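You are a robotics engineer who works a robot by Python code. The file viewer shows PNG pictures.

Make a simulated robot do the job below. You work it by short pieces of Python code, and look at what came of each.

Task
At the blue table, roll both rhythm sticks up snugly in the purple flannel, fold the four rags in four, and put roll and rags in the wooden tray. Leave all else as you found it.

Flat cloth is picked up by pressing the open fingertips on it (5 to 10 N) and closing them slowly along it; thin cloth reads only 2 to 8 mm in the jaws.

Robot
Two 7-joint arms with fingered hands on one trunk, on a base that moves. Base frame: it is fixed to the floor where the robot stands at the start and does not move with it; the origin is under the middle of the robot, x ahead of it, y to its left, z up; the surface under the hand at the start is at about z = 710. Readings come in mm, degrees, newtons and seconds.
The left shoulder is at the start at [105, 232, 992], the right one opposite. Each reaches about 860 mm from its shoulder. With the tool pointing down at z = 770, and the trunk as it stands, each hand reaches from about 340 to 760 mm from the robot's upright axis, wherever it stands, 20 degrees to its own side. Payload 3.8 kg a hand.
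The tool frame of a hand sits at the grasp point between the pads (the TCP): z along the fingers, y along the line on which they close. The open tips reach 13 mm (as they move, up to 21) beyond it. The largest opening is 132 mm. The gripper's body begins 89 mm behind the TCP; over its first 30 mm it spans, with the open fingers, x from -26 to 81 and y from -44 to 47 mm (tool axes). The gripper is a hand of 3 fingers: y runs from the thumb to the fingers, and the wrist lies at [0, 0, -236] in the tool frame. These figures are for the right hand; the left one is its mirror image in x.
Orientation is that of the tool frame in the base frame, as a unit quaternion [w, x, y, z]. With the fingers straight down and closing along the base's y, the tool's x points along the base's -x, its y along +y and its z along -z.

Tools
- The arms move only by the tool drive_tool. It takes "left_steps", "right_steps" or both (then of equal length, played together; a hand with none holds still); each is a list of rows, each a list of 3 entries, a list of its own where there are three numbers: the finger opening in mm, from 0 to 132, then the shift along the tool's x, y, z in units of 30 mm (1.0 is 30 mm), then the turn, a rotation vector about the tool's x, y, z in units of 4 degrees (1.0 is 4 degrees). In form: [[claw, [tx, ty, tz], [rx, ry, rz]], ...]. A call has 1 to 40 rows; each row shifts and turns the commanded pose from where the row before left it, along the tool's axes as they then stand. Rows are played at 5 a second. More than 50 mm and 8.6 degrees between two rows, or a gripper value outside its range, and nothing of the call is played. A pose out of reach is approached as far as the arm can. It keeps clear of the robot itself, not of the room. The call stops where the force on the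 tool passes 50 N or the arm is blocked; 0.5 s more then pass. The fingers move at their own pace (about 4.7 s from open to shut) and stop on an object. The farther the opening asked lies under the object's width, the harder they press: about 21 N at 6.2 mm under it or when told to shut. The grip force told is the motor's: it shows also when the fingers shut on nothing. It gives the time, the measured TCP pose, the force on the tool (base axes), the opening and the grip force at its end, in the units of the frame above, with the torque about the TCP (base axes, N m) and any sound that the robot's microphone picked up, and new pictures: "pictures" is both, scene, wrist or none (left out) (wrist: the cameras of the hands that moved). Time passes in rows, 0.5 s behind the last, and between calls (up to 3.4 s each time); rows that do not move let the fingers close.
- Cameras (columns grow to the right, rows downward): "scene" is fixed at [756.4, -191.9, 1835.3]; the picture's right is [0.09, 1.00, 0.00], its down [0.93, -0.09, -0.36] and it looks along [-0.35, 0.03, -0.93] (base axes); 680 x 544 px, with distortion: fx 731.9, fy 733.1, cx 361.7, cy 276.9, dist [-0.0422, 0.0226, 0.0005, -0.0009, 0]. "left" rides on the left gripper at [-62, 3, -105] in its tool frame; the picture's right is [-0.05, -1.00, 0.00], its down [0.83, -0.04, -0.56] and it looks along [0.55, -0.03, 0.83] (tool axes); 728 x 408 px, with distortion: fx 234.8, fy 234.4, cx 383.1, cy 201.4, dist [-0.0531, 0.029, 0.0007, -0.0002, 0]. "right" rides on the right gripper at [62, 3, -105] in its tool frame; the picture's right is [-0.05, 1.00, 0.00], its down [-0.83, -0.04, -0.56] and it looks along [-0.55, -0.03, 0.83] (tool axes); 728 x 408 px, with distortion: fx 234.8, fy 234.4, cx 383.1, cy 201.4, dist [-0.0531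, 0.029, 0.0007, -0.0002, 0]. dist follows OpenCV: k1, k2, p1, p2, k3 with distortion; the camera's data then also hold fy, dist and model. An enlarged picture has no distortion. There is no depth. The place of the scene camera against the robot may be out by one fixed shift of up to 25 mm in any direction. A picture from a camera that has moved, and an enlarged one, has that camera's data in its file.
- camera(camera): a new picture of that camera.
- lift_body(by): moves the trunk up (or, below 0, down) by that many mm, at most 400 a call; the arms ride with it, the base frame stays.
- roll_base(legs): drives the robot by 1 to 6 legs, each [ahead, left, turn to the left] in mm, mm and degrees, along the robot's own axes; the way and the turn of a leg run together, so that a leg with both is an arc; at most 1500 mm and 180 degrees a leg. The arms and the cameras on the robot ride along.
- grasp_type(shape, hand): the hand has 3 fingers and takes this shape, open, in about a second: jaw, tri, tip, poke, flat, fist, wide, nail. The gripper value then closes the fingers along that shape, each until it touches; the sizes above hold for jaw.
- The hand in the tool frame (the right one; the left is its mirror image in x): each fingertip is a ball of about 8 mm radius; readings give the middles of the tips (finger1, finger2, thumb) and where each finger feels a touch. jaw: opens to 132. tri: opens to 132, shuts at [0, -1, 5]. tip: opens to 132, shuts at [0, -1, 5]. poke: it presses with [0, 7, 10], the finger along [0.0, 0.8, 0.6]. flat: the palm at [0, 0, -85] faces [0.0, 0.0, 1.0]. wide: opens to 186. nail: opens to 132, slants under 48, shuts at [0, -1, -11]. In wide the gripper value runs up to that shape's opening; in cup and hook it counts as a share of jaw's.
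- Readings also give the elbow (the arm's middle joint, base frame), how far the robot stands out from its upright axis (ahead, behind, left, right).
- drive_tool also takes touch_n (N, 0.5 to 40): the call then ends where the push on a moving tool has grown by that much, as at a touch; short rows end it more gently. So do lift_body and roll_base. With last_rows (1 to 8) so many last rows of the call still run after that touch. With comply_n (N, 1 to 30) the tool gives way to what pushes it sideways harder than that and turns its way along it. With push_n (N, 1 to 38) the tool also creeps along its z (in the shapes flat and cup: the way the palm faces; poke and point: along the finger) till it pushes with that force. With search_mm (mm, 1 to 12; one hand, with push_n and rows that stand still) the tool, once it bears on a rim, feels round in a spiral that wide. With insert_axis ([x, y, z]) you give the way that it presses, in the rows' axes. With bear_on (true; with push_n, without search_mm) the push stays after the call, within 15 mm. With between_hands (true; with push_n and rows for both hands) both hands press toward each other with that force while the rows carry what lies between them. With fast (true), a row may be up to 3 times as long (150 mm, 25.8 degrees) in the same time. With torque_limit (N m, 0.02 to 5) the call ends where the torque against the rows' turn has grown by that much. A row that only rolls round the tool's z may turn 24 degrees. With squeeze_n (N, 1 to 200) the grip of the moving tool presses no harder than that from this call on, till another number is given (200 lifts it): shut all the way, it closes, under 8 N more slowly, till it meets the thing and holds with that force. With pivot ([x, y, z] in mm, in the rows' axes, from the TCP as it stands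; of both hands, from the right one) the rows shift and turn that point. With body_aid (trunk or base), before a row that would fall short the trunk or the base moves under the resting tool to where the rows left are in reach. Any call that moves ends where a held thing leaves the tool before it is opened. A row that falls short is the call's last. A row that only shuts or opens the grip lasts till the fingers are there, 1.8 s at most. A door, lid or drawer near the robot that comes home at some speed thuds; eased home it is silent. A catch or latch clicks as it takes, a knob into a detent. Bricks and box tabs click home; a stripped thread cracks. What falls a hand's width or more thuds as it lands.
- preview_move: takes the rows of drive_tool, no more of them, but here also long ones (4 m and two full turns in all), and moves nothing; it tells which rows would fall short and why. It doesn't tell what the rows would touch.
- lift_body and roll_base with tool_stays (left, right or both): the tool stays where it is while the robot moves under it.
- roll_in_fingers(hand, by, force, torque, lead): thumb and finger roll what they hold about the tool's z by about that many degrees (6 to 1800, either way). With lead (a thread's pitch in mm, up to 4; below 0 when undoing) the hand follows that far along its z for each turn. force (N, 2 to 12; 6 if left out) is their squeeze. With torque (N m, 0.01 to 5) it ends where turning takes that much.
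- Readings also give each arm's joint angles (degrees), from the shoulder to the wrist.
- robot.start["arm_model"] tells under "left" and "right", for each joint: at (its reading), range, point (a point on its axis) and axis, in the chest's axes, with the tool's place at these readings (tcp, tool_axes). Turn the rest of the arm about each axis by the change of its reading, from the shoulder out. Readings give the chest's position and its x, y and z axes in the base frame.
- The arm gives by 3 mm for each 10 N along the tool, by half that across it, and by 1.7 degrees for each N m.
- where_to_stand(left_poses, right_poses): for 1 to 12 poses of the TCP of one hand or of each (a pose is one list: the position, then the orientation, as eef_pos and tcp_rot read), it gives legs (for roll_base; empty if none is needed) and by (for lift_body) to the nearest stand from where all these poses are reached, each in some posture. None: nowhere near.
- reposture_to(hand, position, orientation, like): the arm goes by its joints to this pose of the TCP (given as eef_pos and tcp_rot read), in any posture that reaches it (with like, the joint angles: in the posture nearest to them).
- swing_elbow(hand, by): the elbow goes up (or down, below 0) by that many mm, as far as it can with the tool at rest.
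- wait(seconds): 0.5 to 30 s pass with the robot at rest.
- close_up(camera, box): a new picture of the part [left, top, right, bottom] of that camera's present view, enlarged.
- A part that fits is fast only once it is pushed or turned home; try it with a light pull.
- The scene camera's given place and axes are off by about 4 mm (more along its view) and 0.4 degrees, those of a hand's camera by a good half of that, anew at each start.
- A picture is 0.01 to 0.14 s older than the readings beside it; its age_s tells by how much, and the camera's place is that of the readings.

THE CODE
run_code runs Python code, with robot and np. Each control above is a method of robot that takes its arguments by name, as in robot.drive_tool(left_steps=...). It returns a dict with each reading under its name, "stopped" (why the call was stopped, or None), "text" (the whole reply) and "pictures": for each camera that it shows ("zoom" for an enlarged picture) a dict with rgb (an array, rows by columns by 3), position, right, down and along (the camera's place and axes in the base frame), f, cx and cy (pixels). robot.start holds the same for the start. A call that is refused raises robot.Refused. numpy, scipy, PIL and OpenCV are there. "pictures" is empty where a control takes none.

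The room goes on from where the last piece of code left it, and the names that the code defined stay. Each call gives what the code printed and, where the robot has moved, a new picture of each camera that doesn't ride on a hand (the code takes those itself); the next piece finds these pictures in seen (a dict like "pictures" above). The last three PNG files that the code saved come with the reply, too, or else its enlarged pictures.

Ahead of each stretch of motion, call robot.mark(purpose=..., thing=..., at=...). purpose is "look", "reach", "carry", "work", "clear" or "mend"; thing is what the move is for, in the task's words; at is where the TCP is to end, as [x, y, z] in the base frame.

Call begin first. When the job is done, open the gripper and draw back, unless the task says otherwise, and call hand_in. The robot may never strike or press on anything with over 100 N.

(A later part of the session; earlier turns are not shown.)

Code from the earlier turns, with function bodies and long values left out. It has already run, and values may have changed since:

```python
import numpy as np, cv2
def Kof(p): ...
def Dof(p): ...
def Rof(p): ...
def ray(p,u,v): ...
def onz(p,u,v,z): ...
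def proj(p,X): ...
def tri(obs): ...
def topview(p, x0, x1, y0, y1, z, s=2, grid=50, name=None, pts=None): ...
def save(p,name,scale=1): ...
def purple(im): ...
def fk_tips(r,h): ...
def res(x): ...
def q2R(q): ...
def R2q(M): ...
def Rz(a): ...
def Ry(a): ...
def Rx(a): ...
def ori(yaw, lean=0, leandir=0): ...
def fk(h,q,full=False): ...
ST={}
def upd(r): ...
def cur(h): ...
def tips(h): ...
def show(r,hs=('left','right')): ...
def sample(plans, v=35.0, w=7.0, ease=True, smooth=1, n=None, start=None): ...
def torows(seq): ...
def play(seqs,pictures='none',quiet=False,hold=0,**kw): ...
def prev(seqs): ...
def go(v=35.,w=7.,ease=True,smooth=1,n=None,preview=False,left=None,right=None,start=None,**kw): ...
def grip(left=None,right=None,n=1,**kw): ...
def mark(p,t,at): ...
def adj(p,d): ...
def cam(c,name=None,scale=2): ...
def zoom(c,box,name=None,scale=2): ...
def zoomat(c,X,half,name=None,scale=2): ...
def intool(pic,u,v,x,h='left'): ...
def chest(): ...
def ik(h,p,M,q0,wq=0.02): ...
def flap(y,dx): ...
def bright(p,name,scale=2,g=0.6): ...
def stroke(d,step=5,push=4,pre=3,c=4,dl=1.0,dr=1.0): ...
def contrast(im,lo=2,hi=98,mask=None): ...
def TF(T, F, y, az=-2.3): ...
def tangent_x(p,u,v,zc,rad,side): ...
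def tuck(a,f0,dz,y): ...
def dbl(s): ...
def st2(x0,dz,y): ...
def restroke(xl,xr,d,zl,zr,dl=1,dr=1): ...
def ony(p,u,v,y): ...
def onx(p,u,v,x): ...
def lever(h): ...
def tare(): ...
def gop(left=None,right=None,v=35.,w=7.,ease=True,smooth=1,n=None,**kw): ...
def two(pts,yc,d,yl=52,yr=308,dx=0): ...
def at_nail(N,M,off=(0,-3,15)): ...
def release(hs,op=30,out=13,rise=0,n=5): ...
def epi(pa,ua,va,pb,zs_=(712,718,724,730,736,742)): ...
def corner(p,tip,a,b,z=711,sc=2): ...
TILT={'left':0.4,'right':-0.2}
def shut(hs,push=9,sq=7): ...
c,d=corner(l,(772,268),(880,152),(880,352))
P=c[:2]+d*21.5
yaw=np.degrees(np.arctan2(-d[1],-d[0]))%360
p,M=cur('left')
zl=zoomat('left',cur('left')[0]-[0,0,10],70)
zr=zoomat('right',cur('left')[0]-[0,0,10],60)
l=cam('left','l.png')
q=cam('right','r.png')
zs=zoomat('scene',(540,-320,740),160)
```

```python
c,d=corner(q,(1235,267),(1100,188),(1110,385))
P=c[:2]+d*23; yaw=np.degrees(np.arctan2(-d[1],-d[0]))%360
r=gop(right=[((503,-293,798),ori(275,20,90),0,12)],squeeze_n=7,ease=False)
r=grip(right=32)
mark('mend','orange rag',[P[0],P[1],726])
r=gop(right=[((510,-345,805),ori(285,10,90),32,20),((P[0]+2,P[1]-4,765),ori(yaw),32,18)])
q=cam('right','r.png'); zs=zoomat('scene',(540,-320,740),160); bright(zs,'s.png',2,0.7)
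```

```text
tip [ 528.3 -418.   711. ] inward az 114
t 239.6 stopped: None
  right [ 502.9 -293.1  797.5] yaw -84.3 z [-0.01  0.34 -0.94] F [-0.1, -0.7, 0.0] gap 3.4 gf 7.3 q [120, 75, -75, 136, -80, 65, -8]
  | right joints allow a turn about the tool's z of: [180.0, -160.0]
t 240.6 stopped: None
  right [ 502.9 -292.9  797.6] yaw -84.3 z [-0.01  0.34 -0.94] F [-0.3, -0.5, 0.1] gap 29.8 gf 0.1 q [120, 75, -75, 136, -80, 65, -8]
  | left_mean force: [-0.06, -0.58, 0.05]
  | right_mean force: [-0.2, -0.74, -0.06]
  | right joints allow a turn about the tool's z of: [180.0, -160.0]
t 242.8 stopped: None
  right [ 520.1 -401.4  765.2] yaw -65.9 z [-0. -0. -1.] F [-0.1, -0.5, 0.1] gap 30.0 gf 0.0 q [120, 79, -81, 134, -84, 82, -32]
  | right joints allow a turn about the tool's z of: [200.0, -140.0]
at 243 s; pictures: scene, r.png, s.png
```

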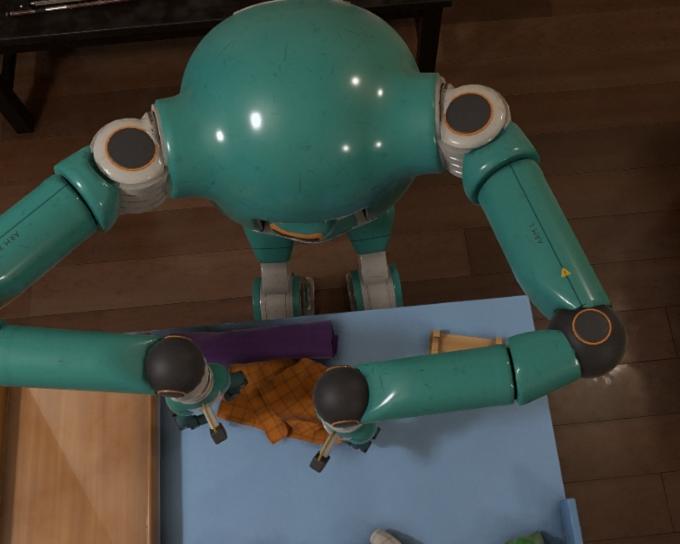

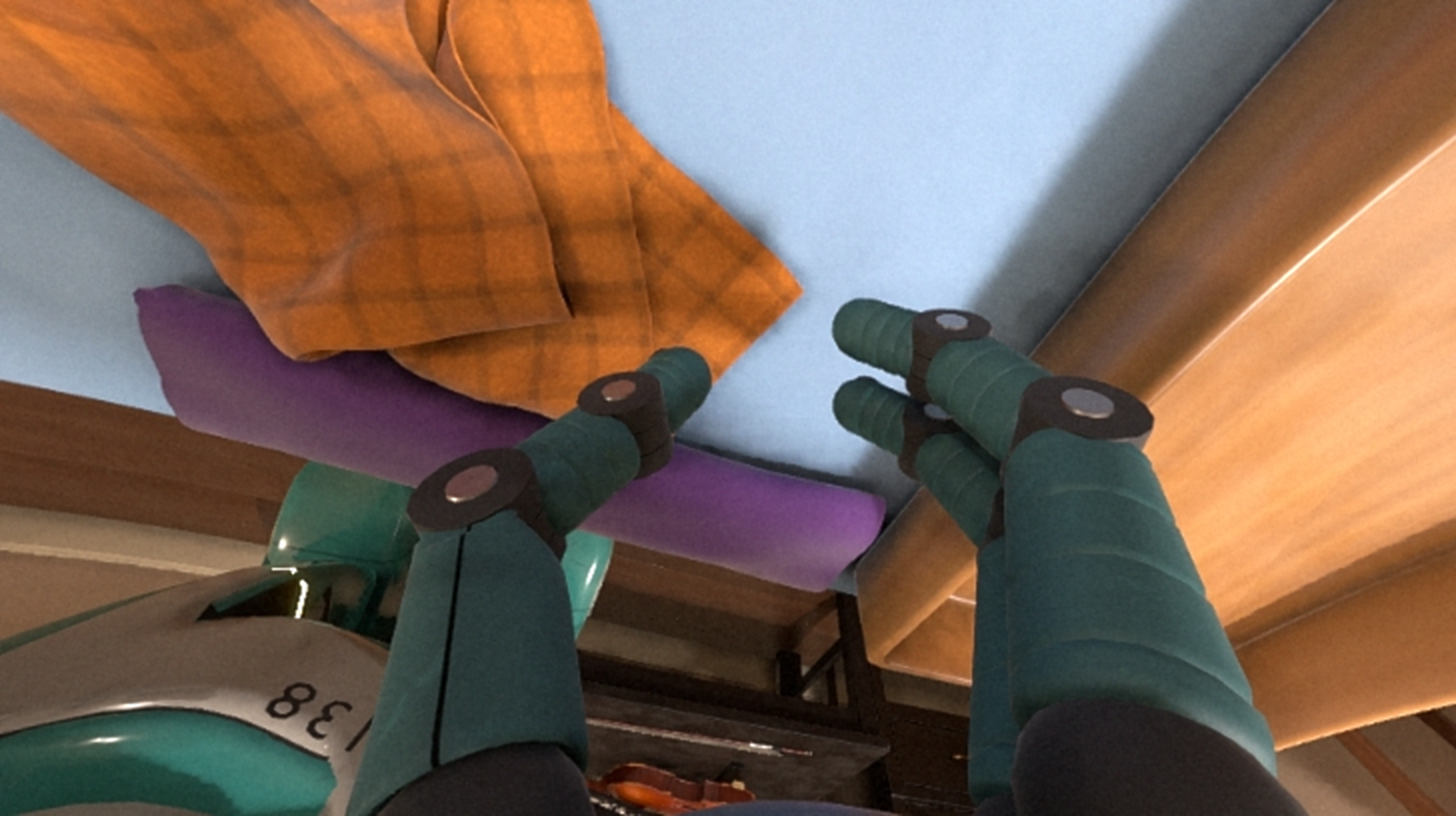

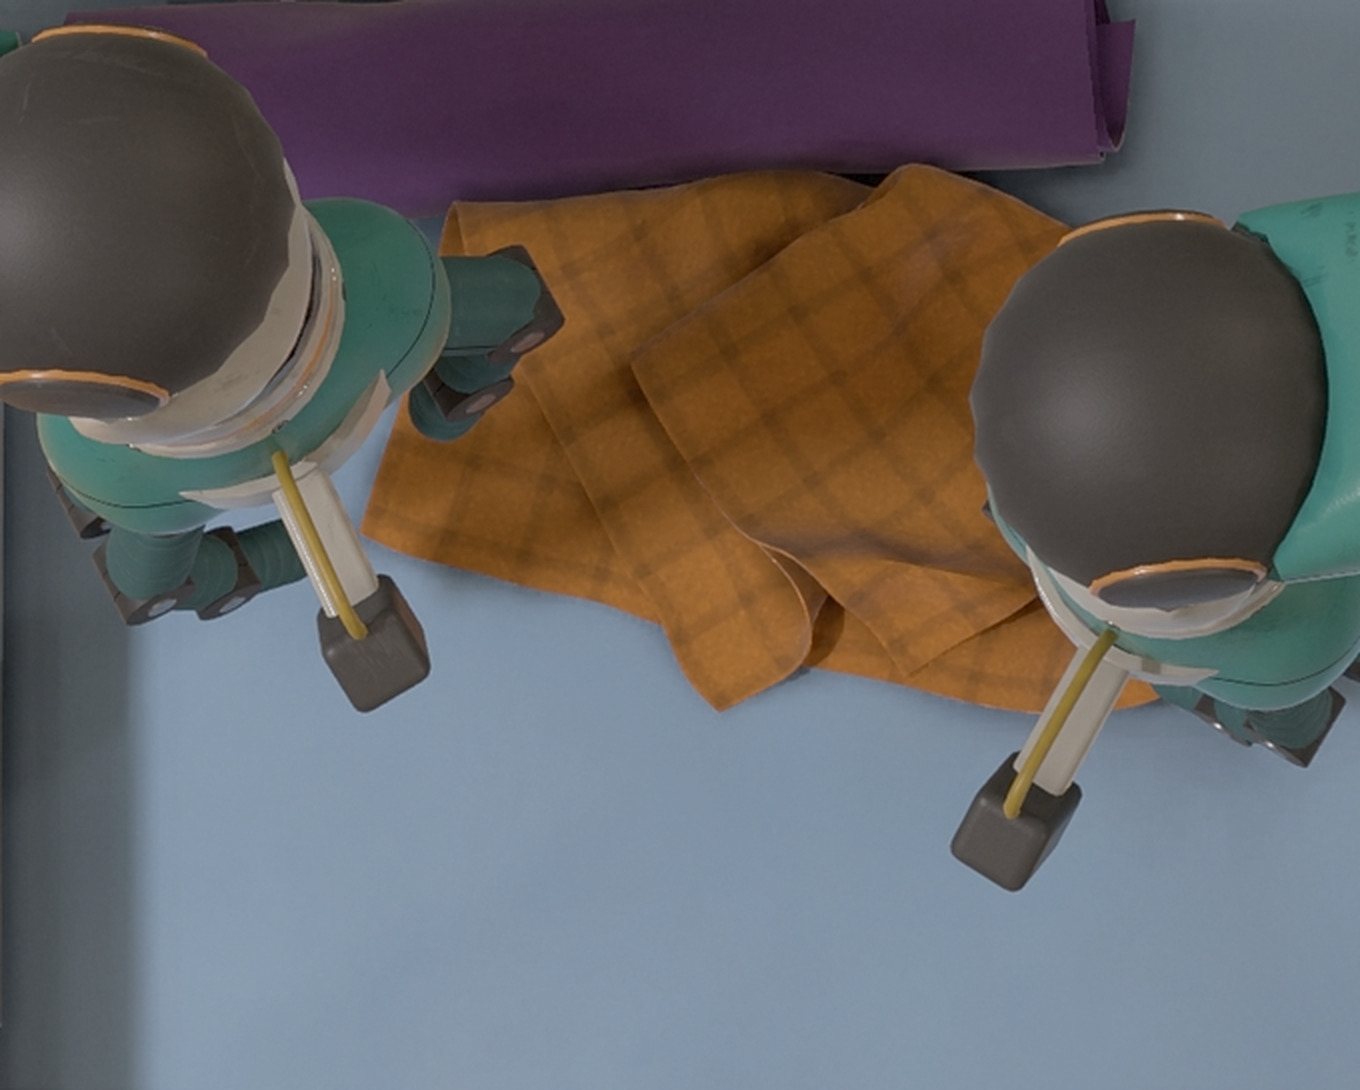

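```python
c,d=corner(q,(803,291),(690,177),(720,378))
print('upper edge at',(onz(q,645/2,295/2,712)-c)[:2]@d)
P=c[:2]+d*22.5; yaw=np.degrees(np.arctan2(-d[1],-d[0]))%360
r=gop(right=[((P[0],P[1],745),ori(yaw,TILT['right'],yaw),33,14),((P[0],P[1],729.5),None,33,9)]); tare()
r=grip(right=33,n=4,push_n=9); print(lever('right'))
zr=zoomat('right',cur('right')[0]-[0,0,10],60); bright(zr,'r0.png',2,0.8)
print(shut(['right']))
zr=zoomat('right',cur('right')[0]-[0,0,10],60); bright(zr,'r.png',2,0.8)
```

```text
tip [ 528.4 -411.8  711. ] inward az 113
upper edge at 55.2670847508243
t 244.1 stopped: None
  right [ 520.5 -391.   729.3] yaw -67.3 z [ 0.  0. -1.] F [-0.1, -0.6, 0.0] gap 30.7 gf 0.0 q [116, 76, -83, 134, -90, 79, -28]
  | right joints allow a turn about the tool's z of: [200.0, -140.0]
t 245.2 stopped: None
  right [ 520.4 -390.9  724.7] yaw -67.4 z [ 0. -0. -1.] F [-0.9, -2.1, 8.8] gap 32.3 gf 0.1 q [115, 75, -83, 134, -91, 79, -28]
  | left_mean force: [-0.08, -0.68, 0.05]
  | right_mean force: [-0.67, -1.35, 4.91]
  | right_touch: [[13.0, 23.3, 14.1], [-9.6, 23.7, 13.8], [2.2, -27.8, 14.8]]
  | right joints allow a turn about the tool's z of: [200.0, -140.0]
Fz 8.8 lever y 16 x 2
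t 247.8 stopped: None
  right [ 520.4 -390.7  724.3] yaw -67.3 z [-0.  0. -1.] F [0.7, 0.0, 5.1] gap 0.0 gf 7.0 q [115, 76, -83, 134, -91, 78, -28]
  | left_mean force: [-0.16, -1.04, 0.02]
  | right_mean force: [0.11, 0.04, 5.65]
  | right joints allow a turn about the tool's z of: [200.0, -140.0]
True
at 248 s; pictures: scene, r0.png, r.png
```

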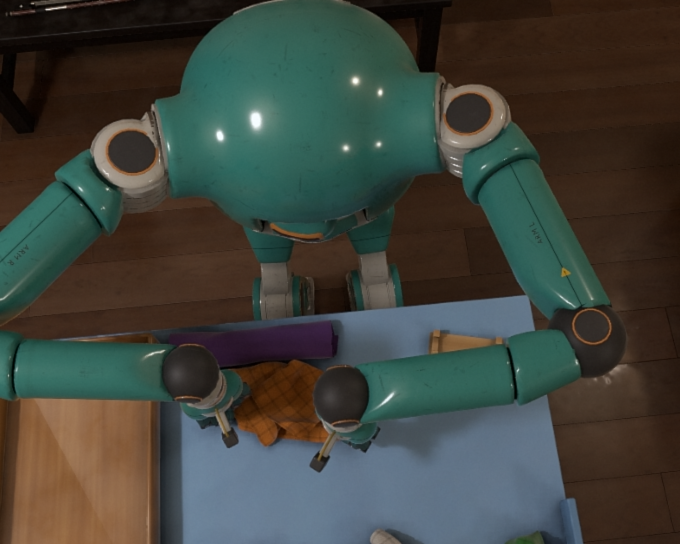

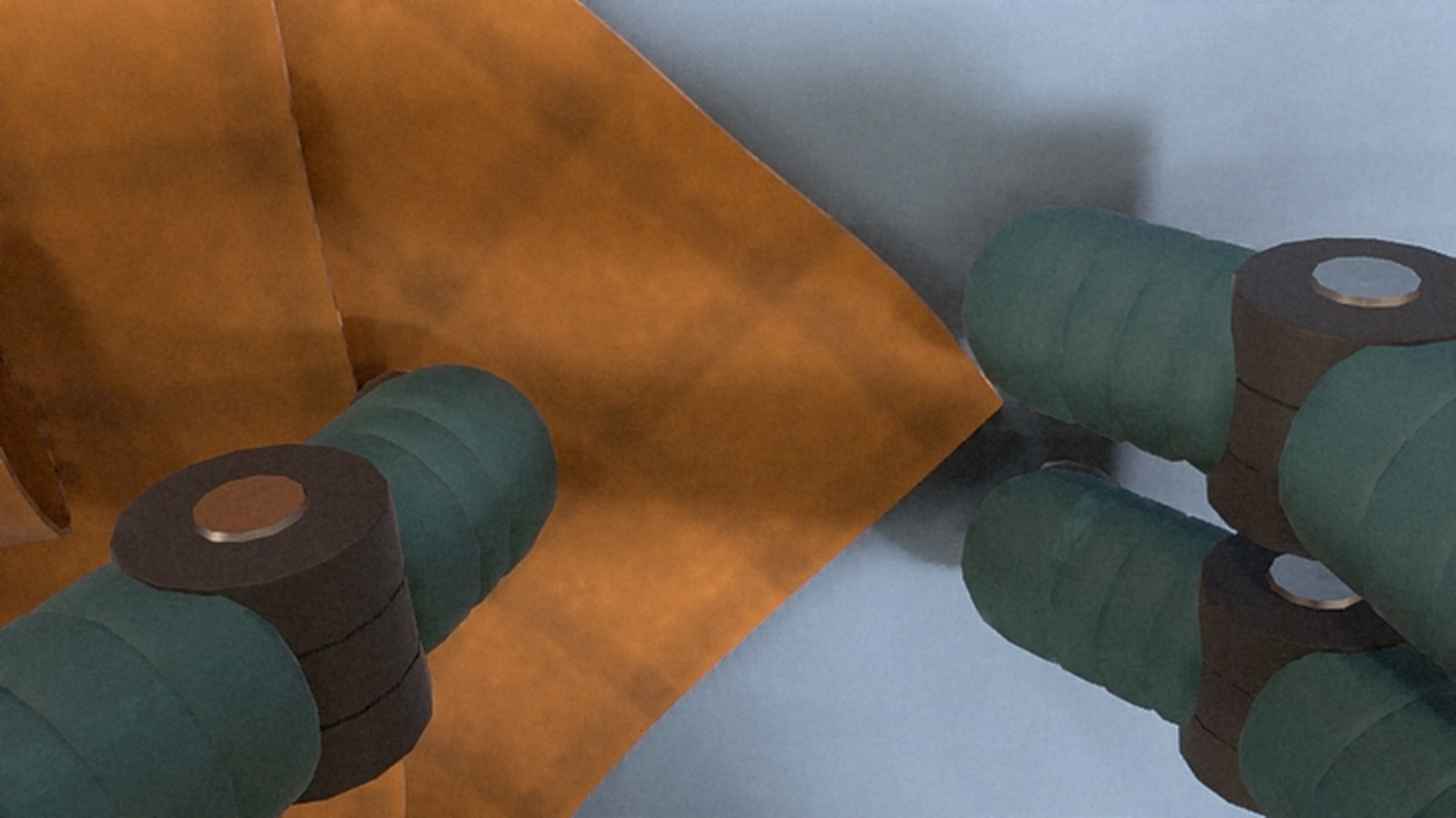

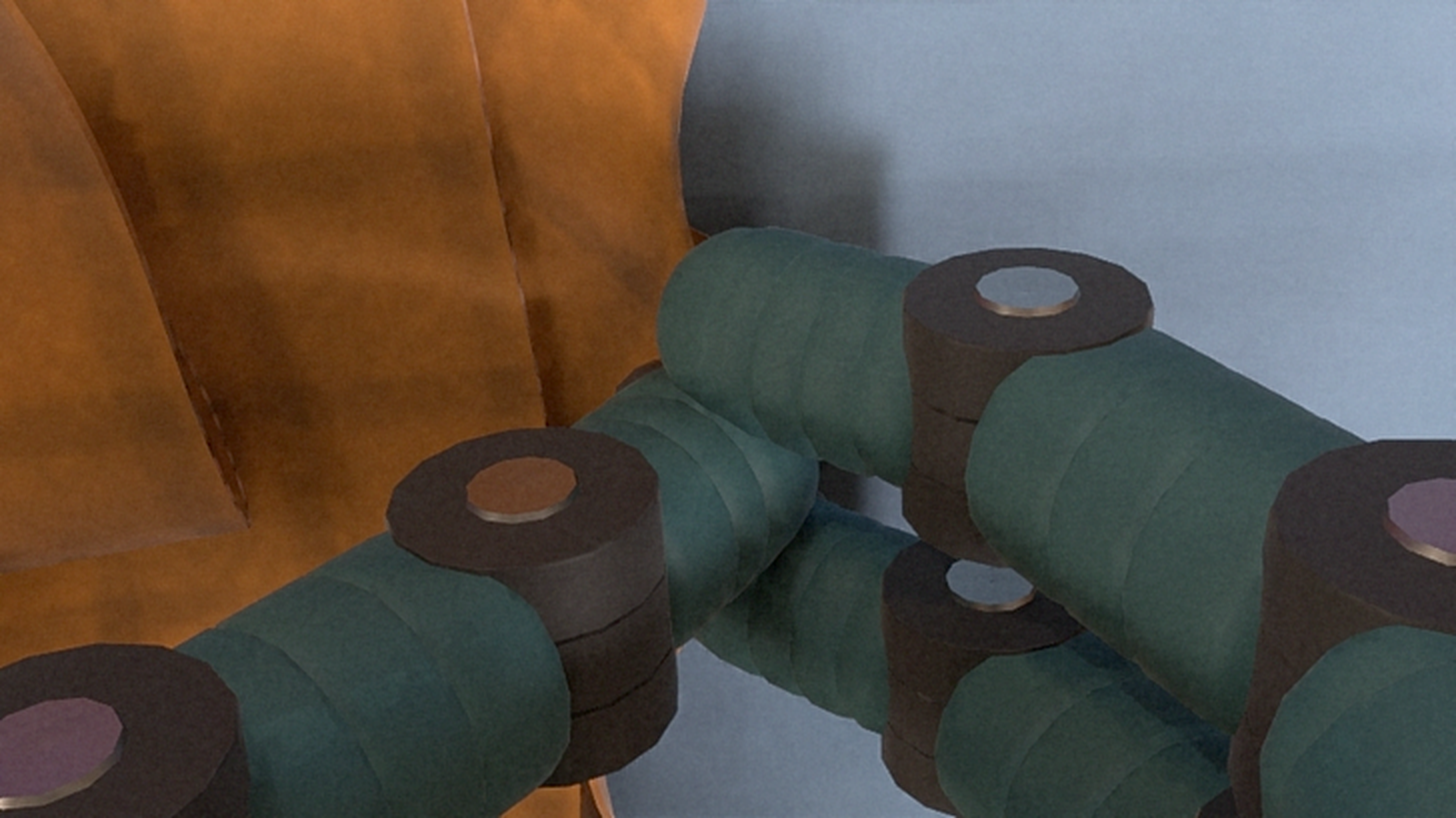

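```python
p,M=cur('right')
r=gop(right=[(p+[3,3,22],M,0,7)],squeeze_n=7,ease=False)
zr=zoomat('right',cur('right')[0]-[0,0,10],70); bright(zr,'r.png',2,0.8); zl=zoomat('left',cur('right')[0]-[0,0,10],50); bright(zl,'l.png',2,0.7); zs=zoomat('scene',cur('right')[0]-[0,0,10],60); bright(zs,'s.png',2,0.7)
```

```text
t 249.1 stopped: None
  right [ 523.2 -388.   744.2] yaw -67.3 z [ 0.  0. -1.] F [-0.1, -0.5, 0.1] gap 0.0 gf 6.6 q [117, 76, -81, 133, -88, 80, -29]
  | right joints allow a turn about the tool's z of: [200.0, -140.0]
  err right [-0.2 -0.3 -2.1] 0.2
at 251 s; pictures: scene, r.png, l.png, s.png
```

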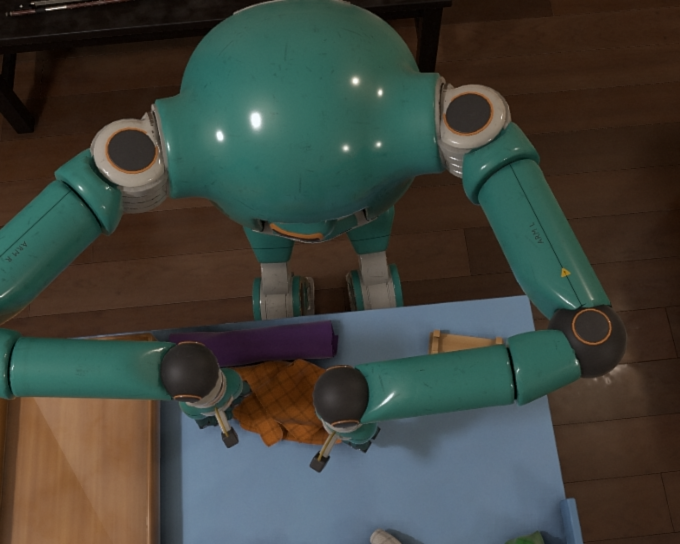

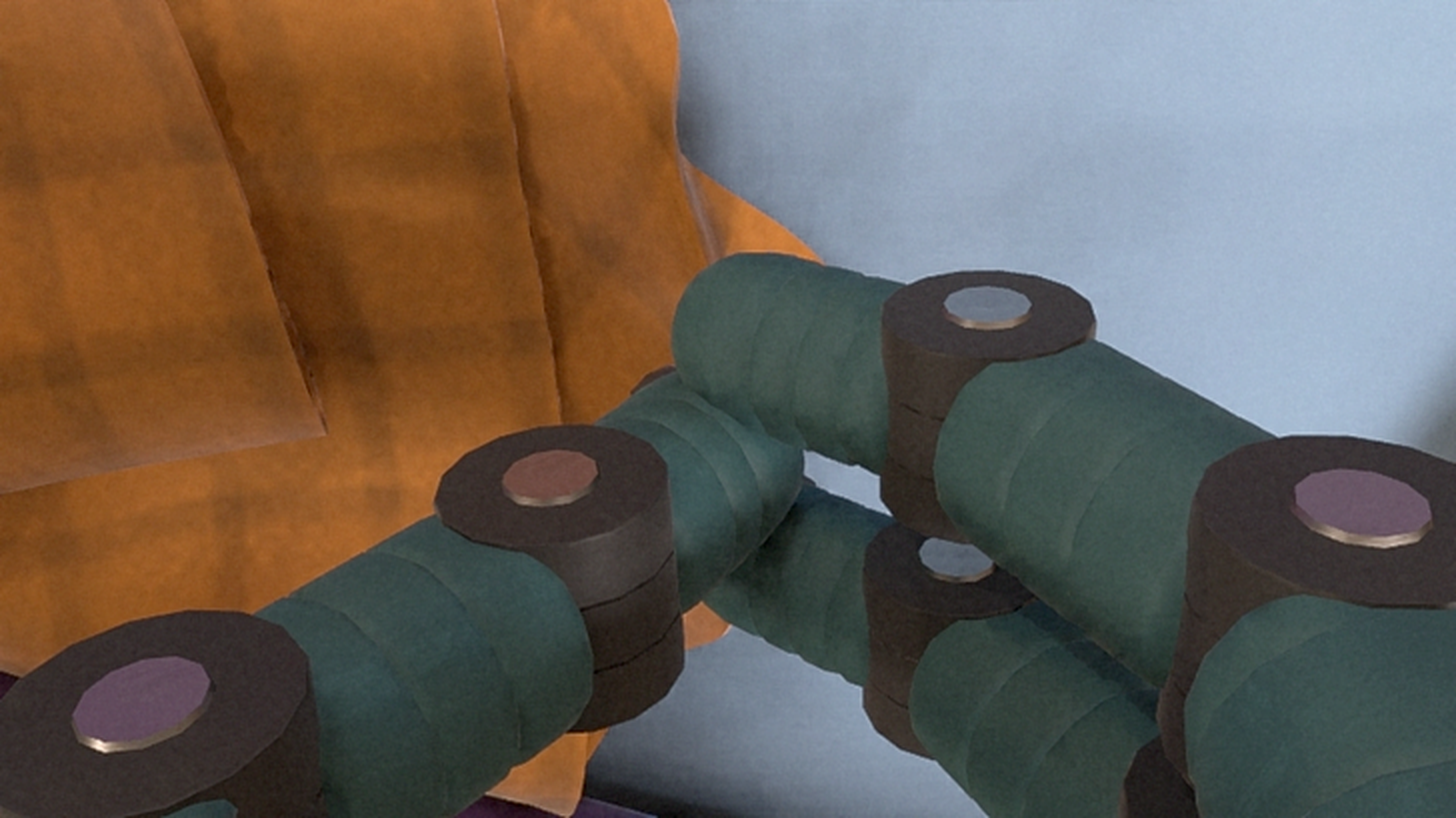

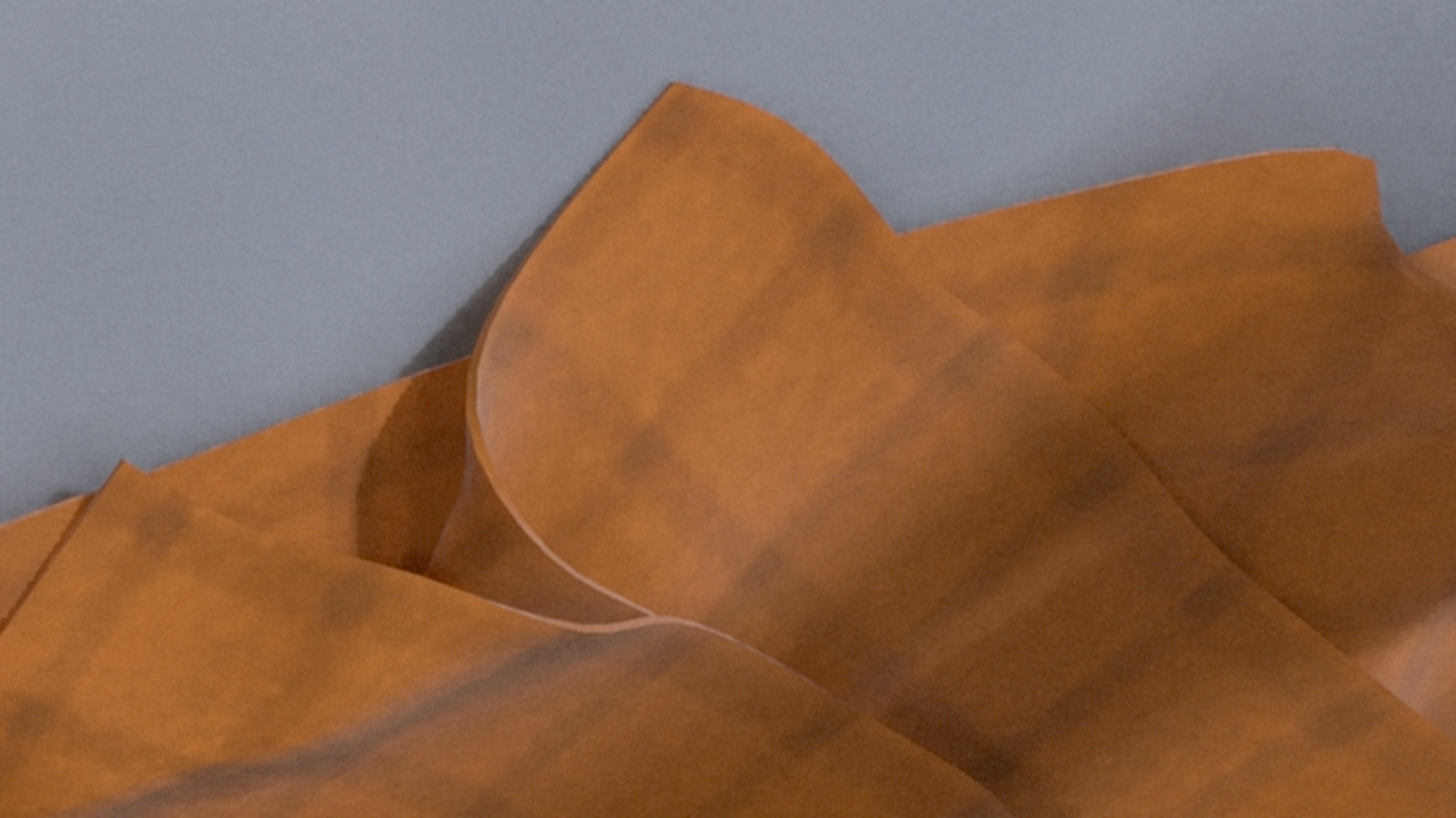

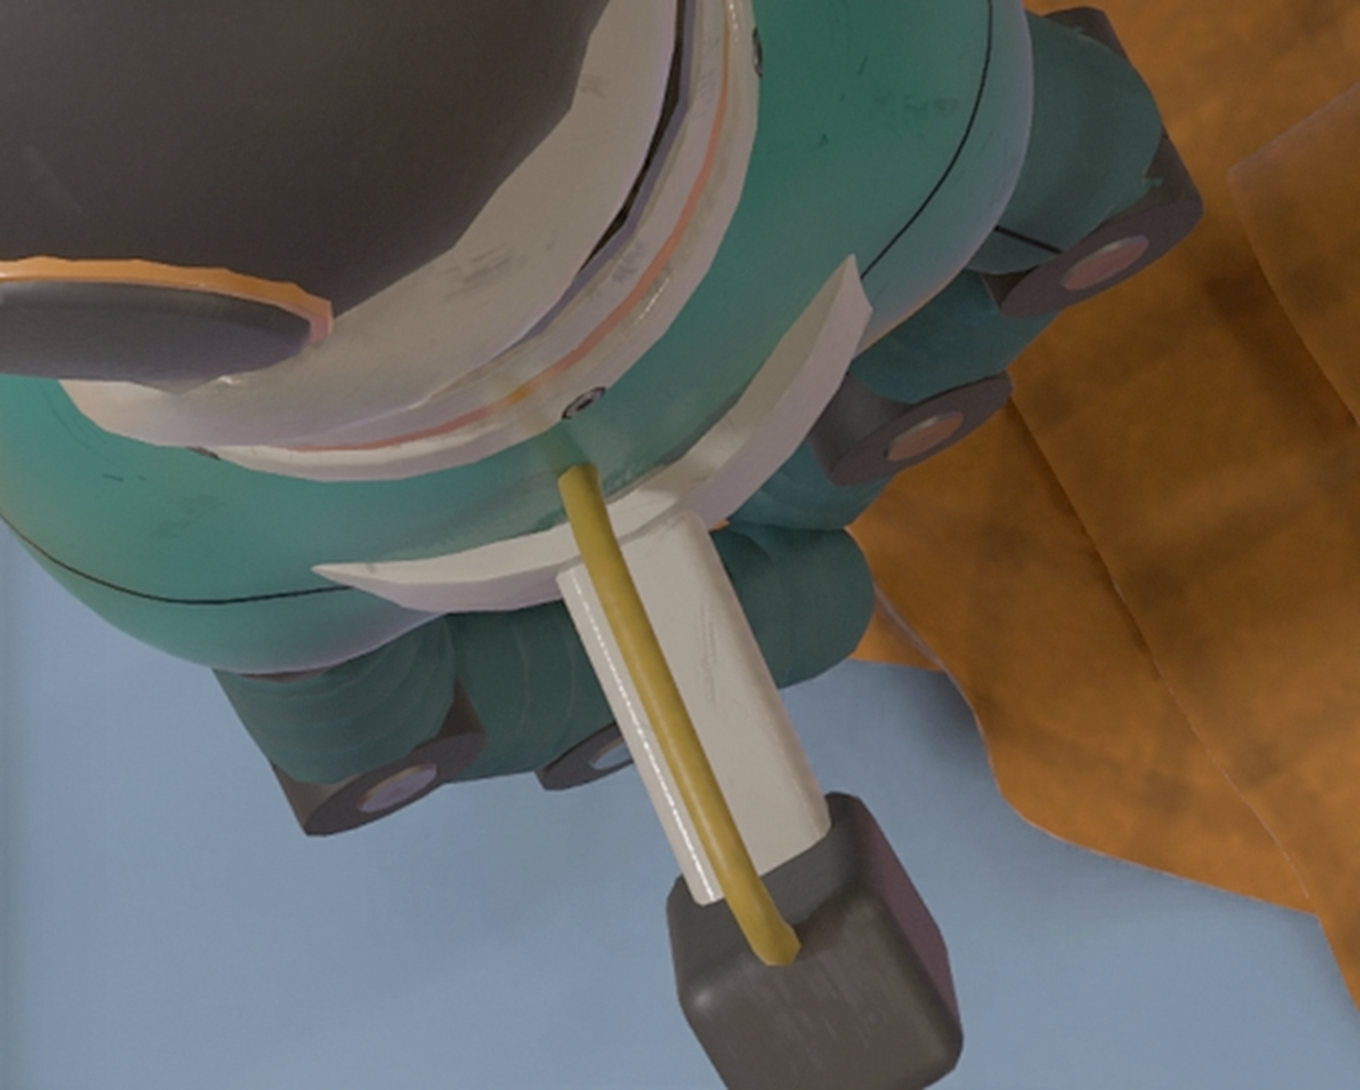

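```python
pl,Ml=cur('left'); p,M=cur('right')
r=gop(right=[(p+[0,0,3],M,36,1)],left=[(pl+[-8,-28,-4],Ml,0,10)],squeeze_n=7,n=5,ease=False)
q=cam('right','r0.png'); zr=zoomat('right',cur('right')[0]-[0,0,25],70); bright(zr,'r.png',2,0.8)
```

```text
t 252.2 stopped: None
  left [ 562.1 -231.6  743.5] yaw 52.2 z [ 0. -0. -1.] F [-0.3, -0.6, 0.0] gap 0.0 gf 7.2 q [123, 42, -81, 108, -88, 84, -35]
  right [ 523.2 -387.8  747. ] yaw -67.3 z [ 0.  0. -1.] F [-0.2, -0.5, -0.1] gap 36.8 gf 0.1 q [117, 76, -81, 133, -87, 81, -29]
  | left joints allow a turn about the tool's z of: [130.0, -210.0]
  | right joints allow a turn about the tool's z of: [200.0, -140.0]
at 252 s; pictures: scene, r0.png, r.png
```

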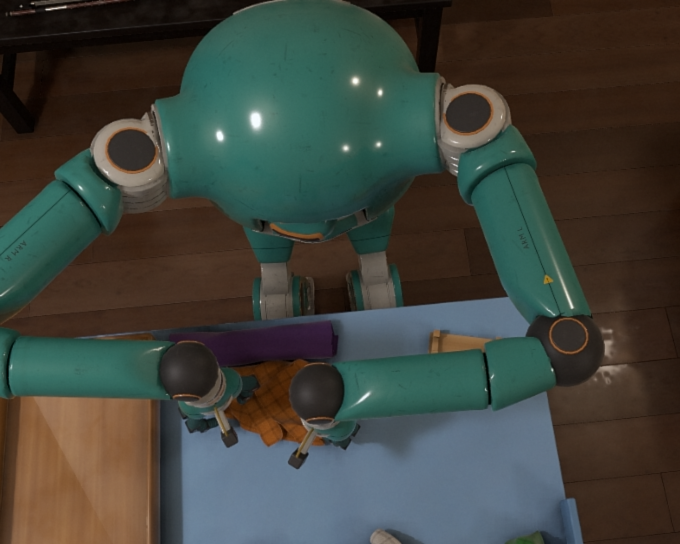

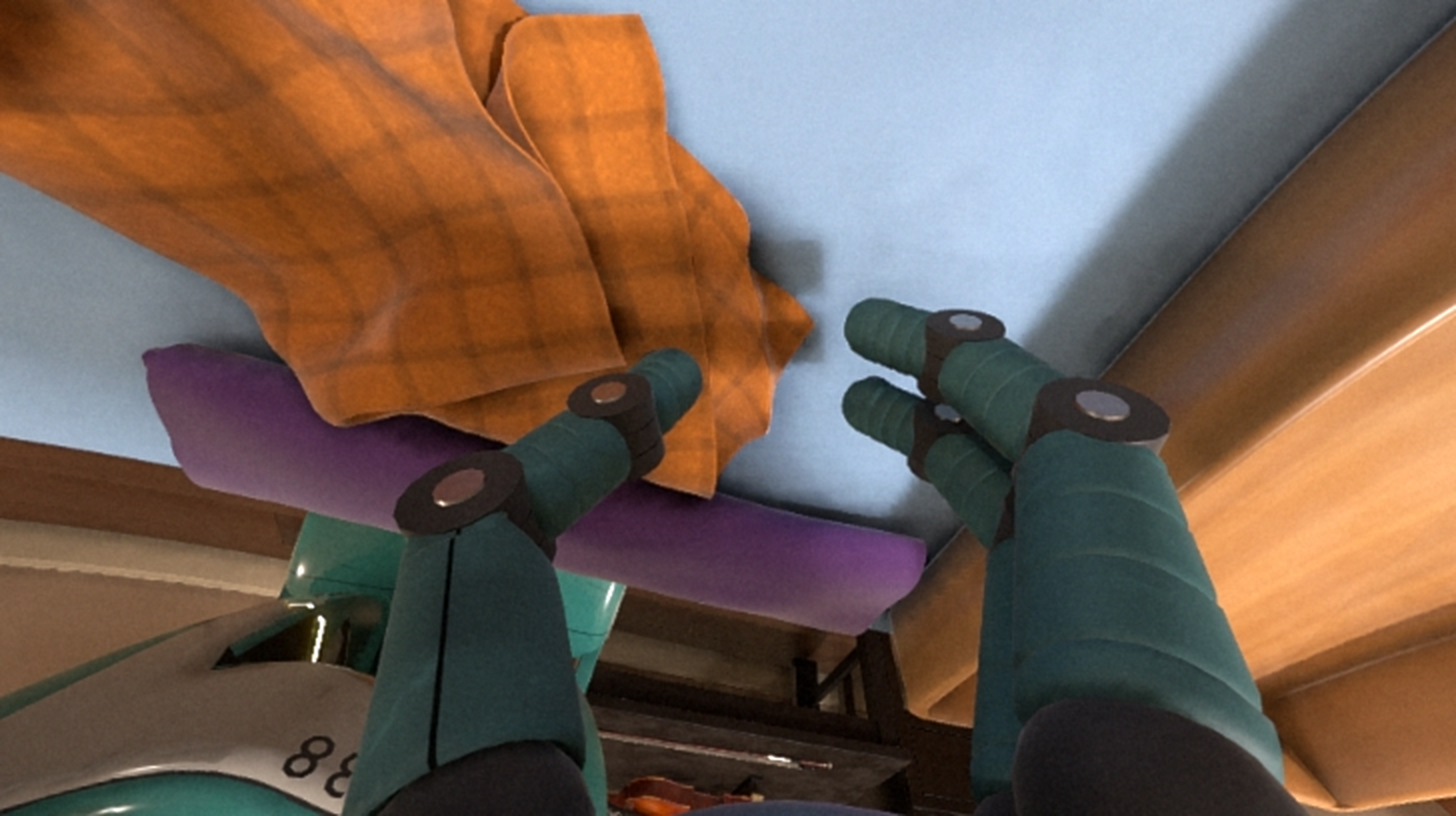

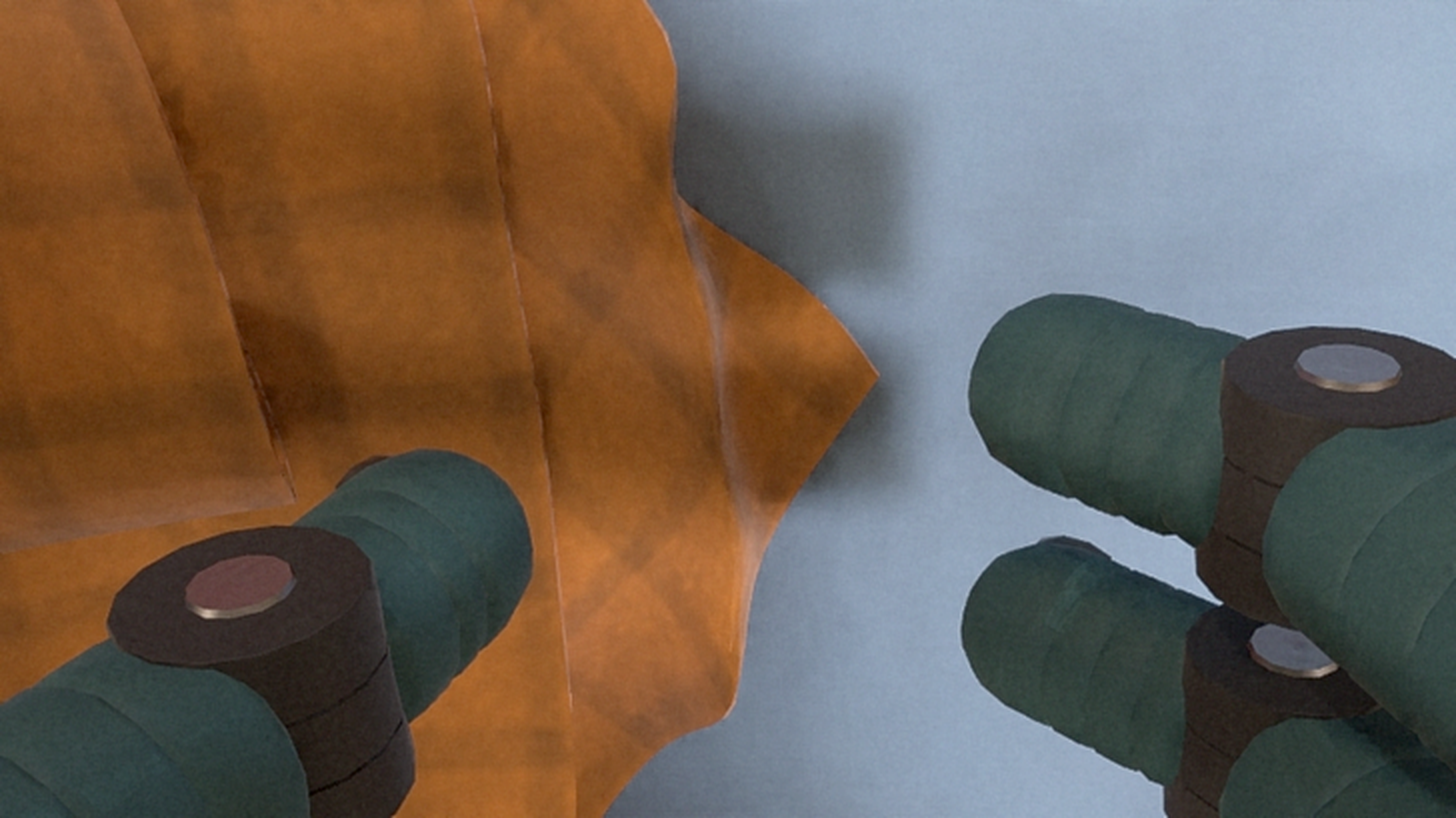

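```python
c=onz(zr,879/2,374/2,710.5); e=onz(zr,540/2,400/2,713); p,M=cur('right'); ty=M[:,1][:2]; tx=M[:,0][:2]
print(c,e,(c-e)[:2]@ty)
th=e[:2]+ty*4; th=th+tx*((c[:2]-th)@tx-9)   # thumb nail
P=th+ty*26.5
print(P,'finger nail beyond tip',(P-c[:2])@ty+23.5)
r=gop(right=[((P[0],P[1],740),ori(292.5,0.5,292.5),33,8),((P[0],P[1],729.5),None,33,8)]); tare()
r=grip(right=33,n=4,push_n=9); print(lever('right'))
zr=zoomat('right',cur('right')[0]-[0,0,10],60); bright(zr,'r0.png',2,0.8)
```

```text
[ 528.02888015 -402.60392909  710.5       ] [ 514.38435213 -369.95307227  713.        ] 35.38710865711045
[ 517.83957498 -401.5741382 ] finger nail beyond tip 18.612783078360202
t 253.5 stopped: None
  right [ 517.7 -402.2  729.3] yaw -67.7 z [-0.   -0.01 -1.  ] F [-0.2, -0.5, 0.1] gap 33.6 gf 0.0 q [114, 78, -82, 134, -90, 80, -29]
  | right joints allow a turn about the tool's z of: [200.0, -140.0]
t 254.7 stopped: None
  right [ 517.4 -401.7  724.6] yaw -67.7 z [ 0.   -0.01 -1.  ] F [-1.5, -1.6, 10.7] gap 34.3 gf 0.0 q [114, 77, -82, 134, -91, 79, -29]
  | left_mean force: [-0.19, -0.65, -0.16]
  | right_mean force: [-0.96, -1.12, 6.0]
  | right_touch: [[14.2, 24.4, 13.2], [-9.5, 24.2, 13.9], -]
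  | right joints allow a turn about the tool's z of: [200.0, -140.0]
Fz 10.7 lever y -0 x -1
at 255 s; pictures: scene, r0.png
```

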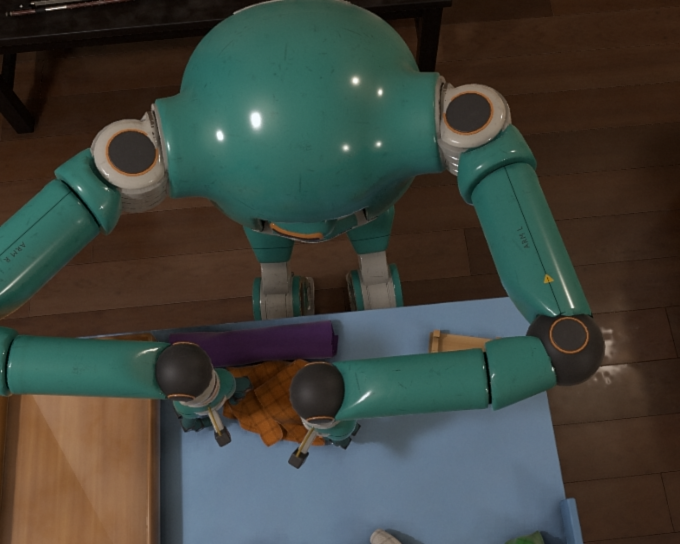

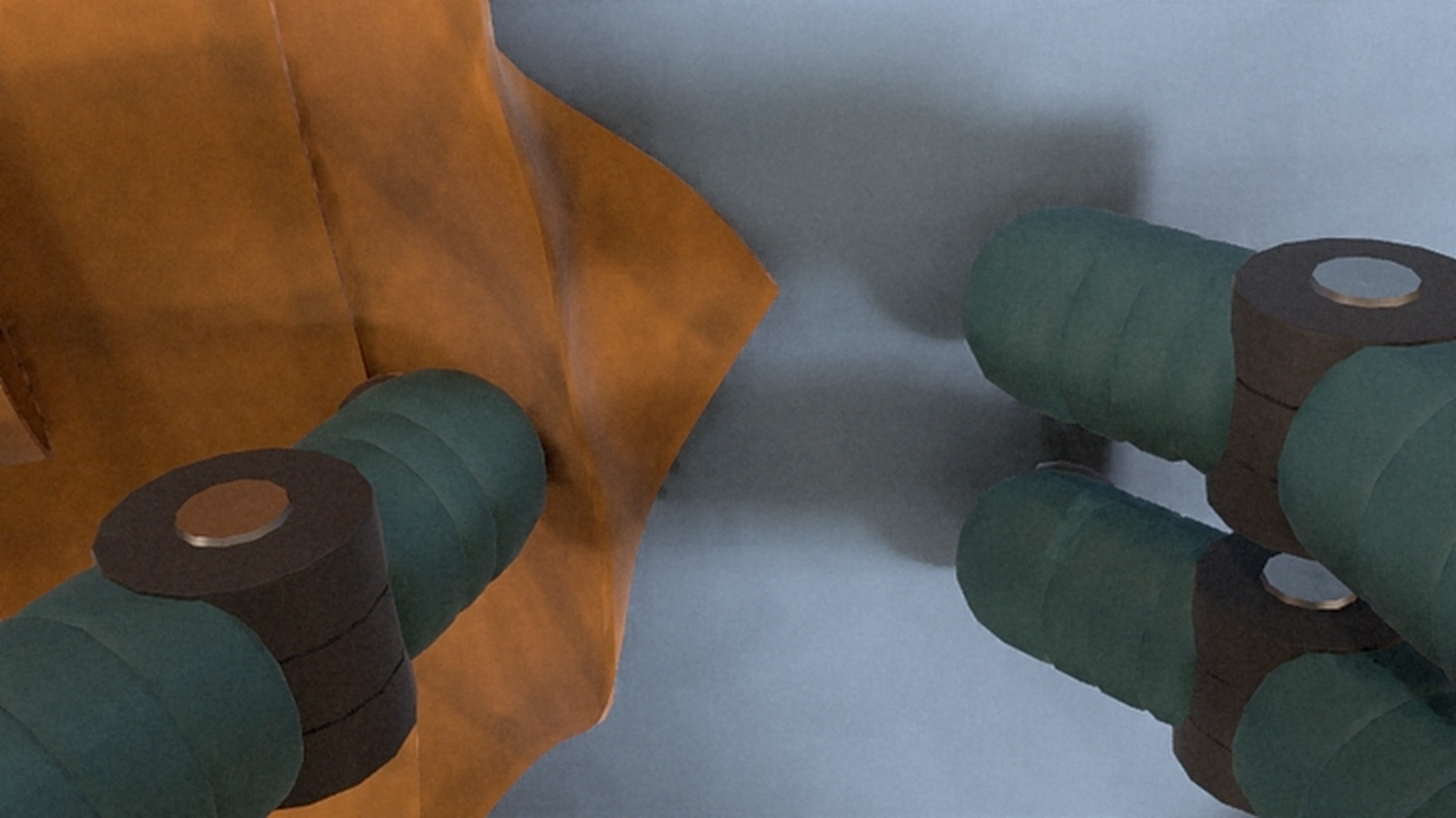

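```python
print(shut(['right']))
zr=zoomat('right',cur('right')[0]-[0,0,10],60); bright(zr,'r.png',2,0.8)
```

```text
t 257.3 stopped: None
  right [ 517.8 -400.5  725.2] yaw -67.7 z [ 0. -0. -1.] F [-1.0, 0.3, 10.3] gap 0.0 gf 7.1 q [114, 77, -82, 134, -91, 79, -29]
  | left_mean force: [-0.21, -0.66, -0.24]
  | right_mean force: [-0.85, 0.36, 7.81]
  | right_touch: [-, [-8.9, 1.8, 15.3], -]
  | right joints allow a turn about the tool's z of: [200.0, -140.0]
True
at 257 s; pictures: scene, r.png
```

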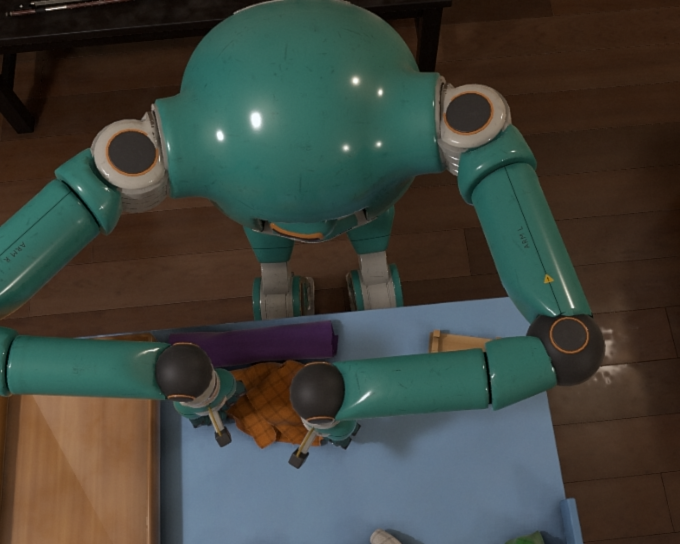

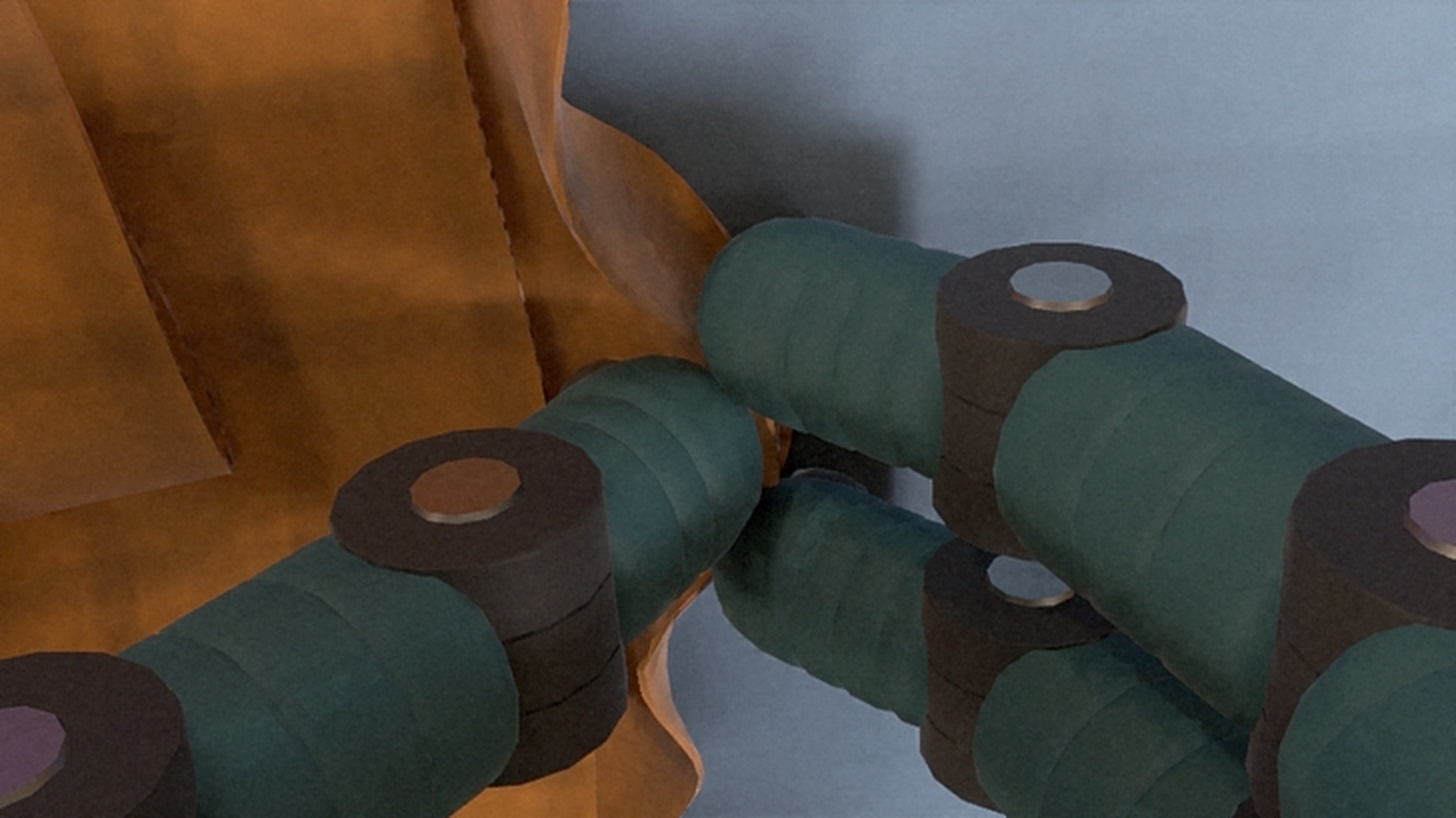

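```python
mark('work','orange rag',[530,-238,950])
r=gop(left=[((556,-232,760),ori(48),0,10),((548,-234,795),ori(40),0,16)],right=[((521,-402,750),ori(297),0,10),((533,-410,795),ori(312),0,16)],squeeze_n=7)
l=cam('left','l.png'); q=cam('right','r.png')
```

```text
t 259.2 stopped: None
  left [ 548.5 -233.8  794.5] yaw 39.9 z [-0.  0. -1.] F [-0.2, -0.6, -0.3] gap 0.0 gf 7.1 q [127, 43, -77, 110, -82, 88, -46]
  right [ 533.2 -411.4  792.3] yaw -47.9 z [ 0.  0. -1.] F [-0.2, -0.6, -0.1] gap 0.0 gf 6.8 q [119, 81, -75, 131, -80, 86, -55]
  | left joints allow a turn about the tool's z of: [120.0, -220.0]
  | right joints allow a turn about the tool's z of: [220.0, -110.0]
  err right [ 0.2 -1.4 -2.7] 0.1
at 259 s; pictures: scene, l.png, r.png
```

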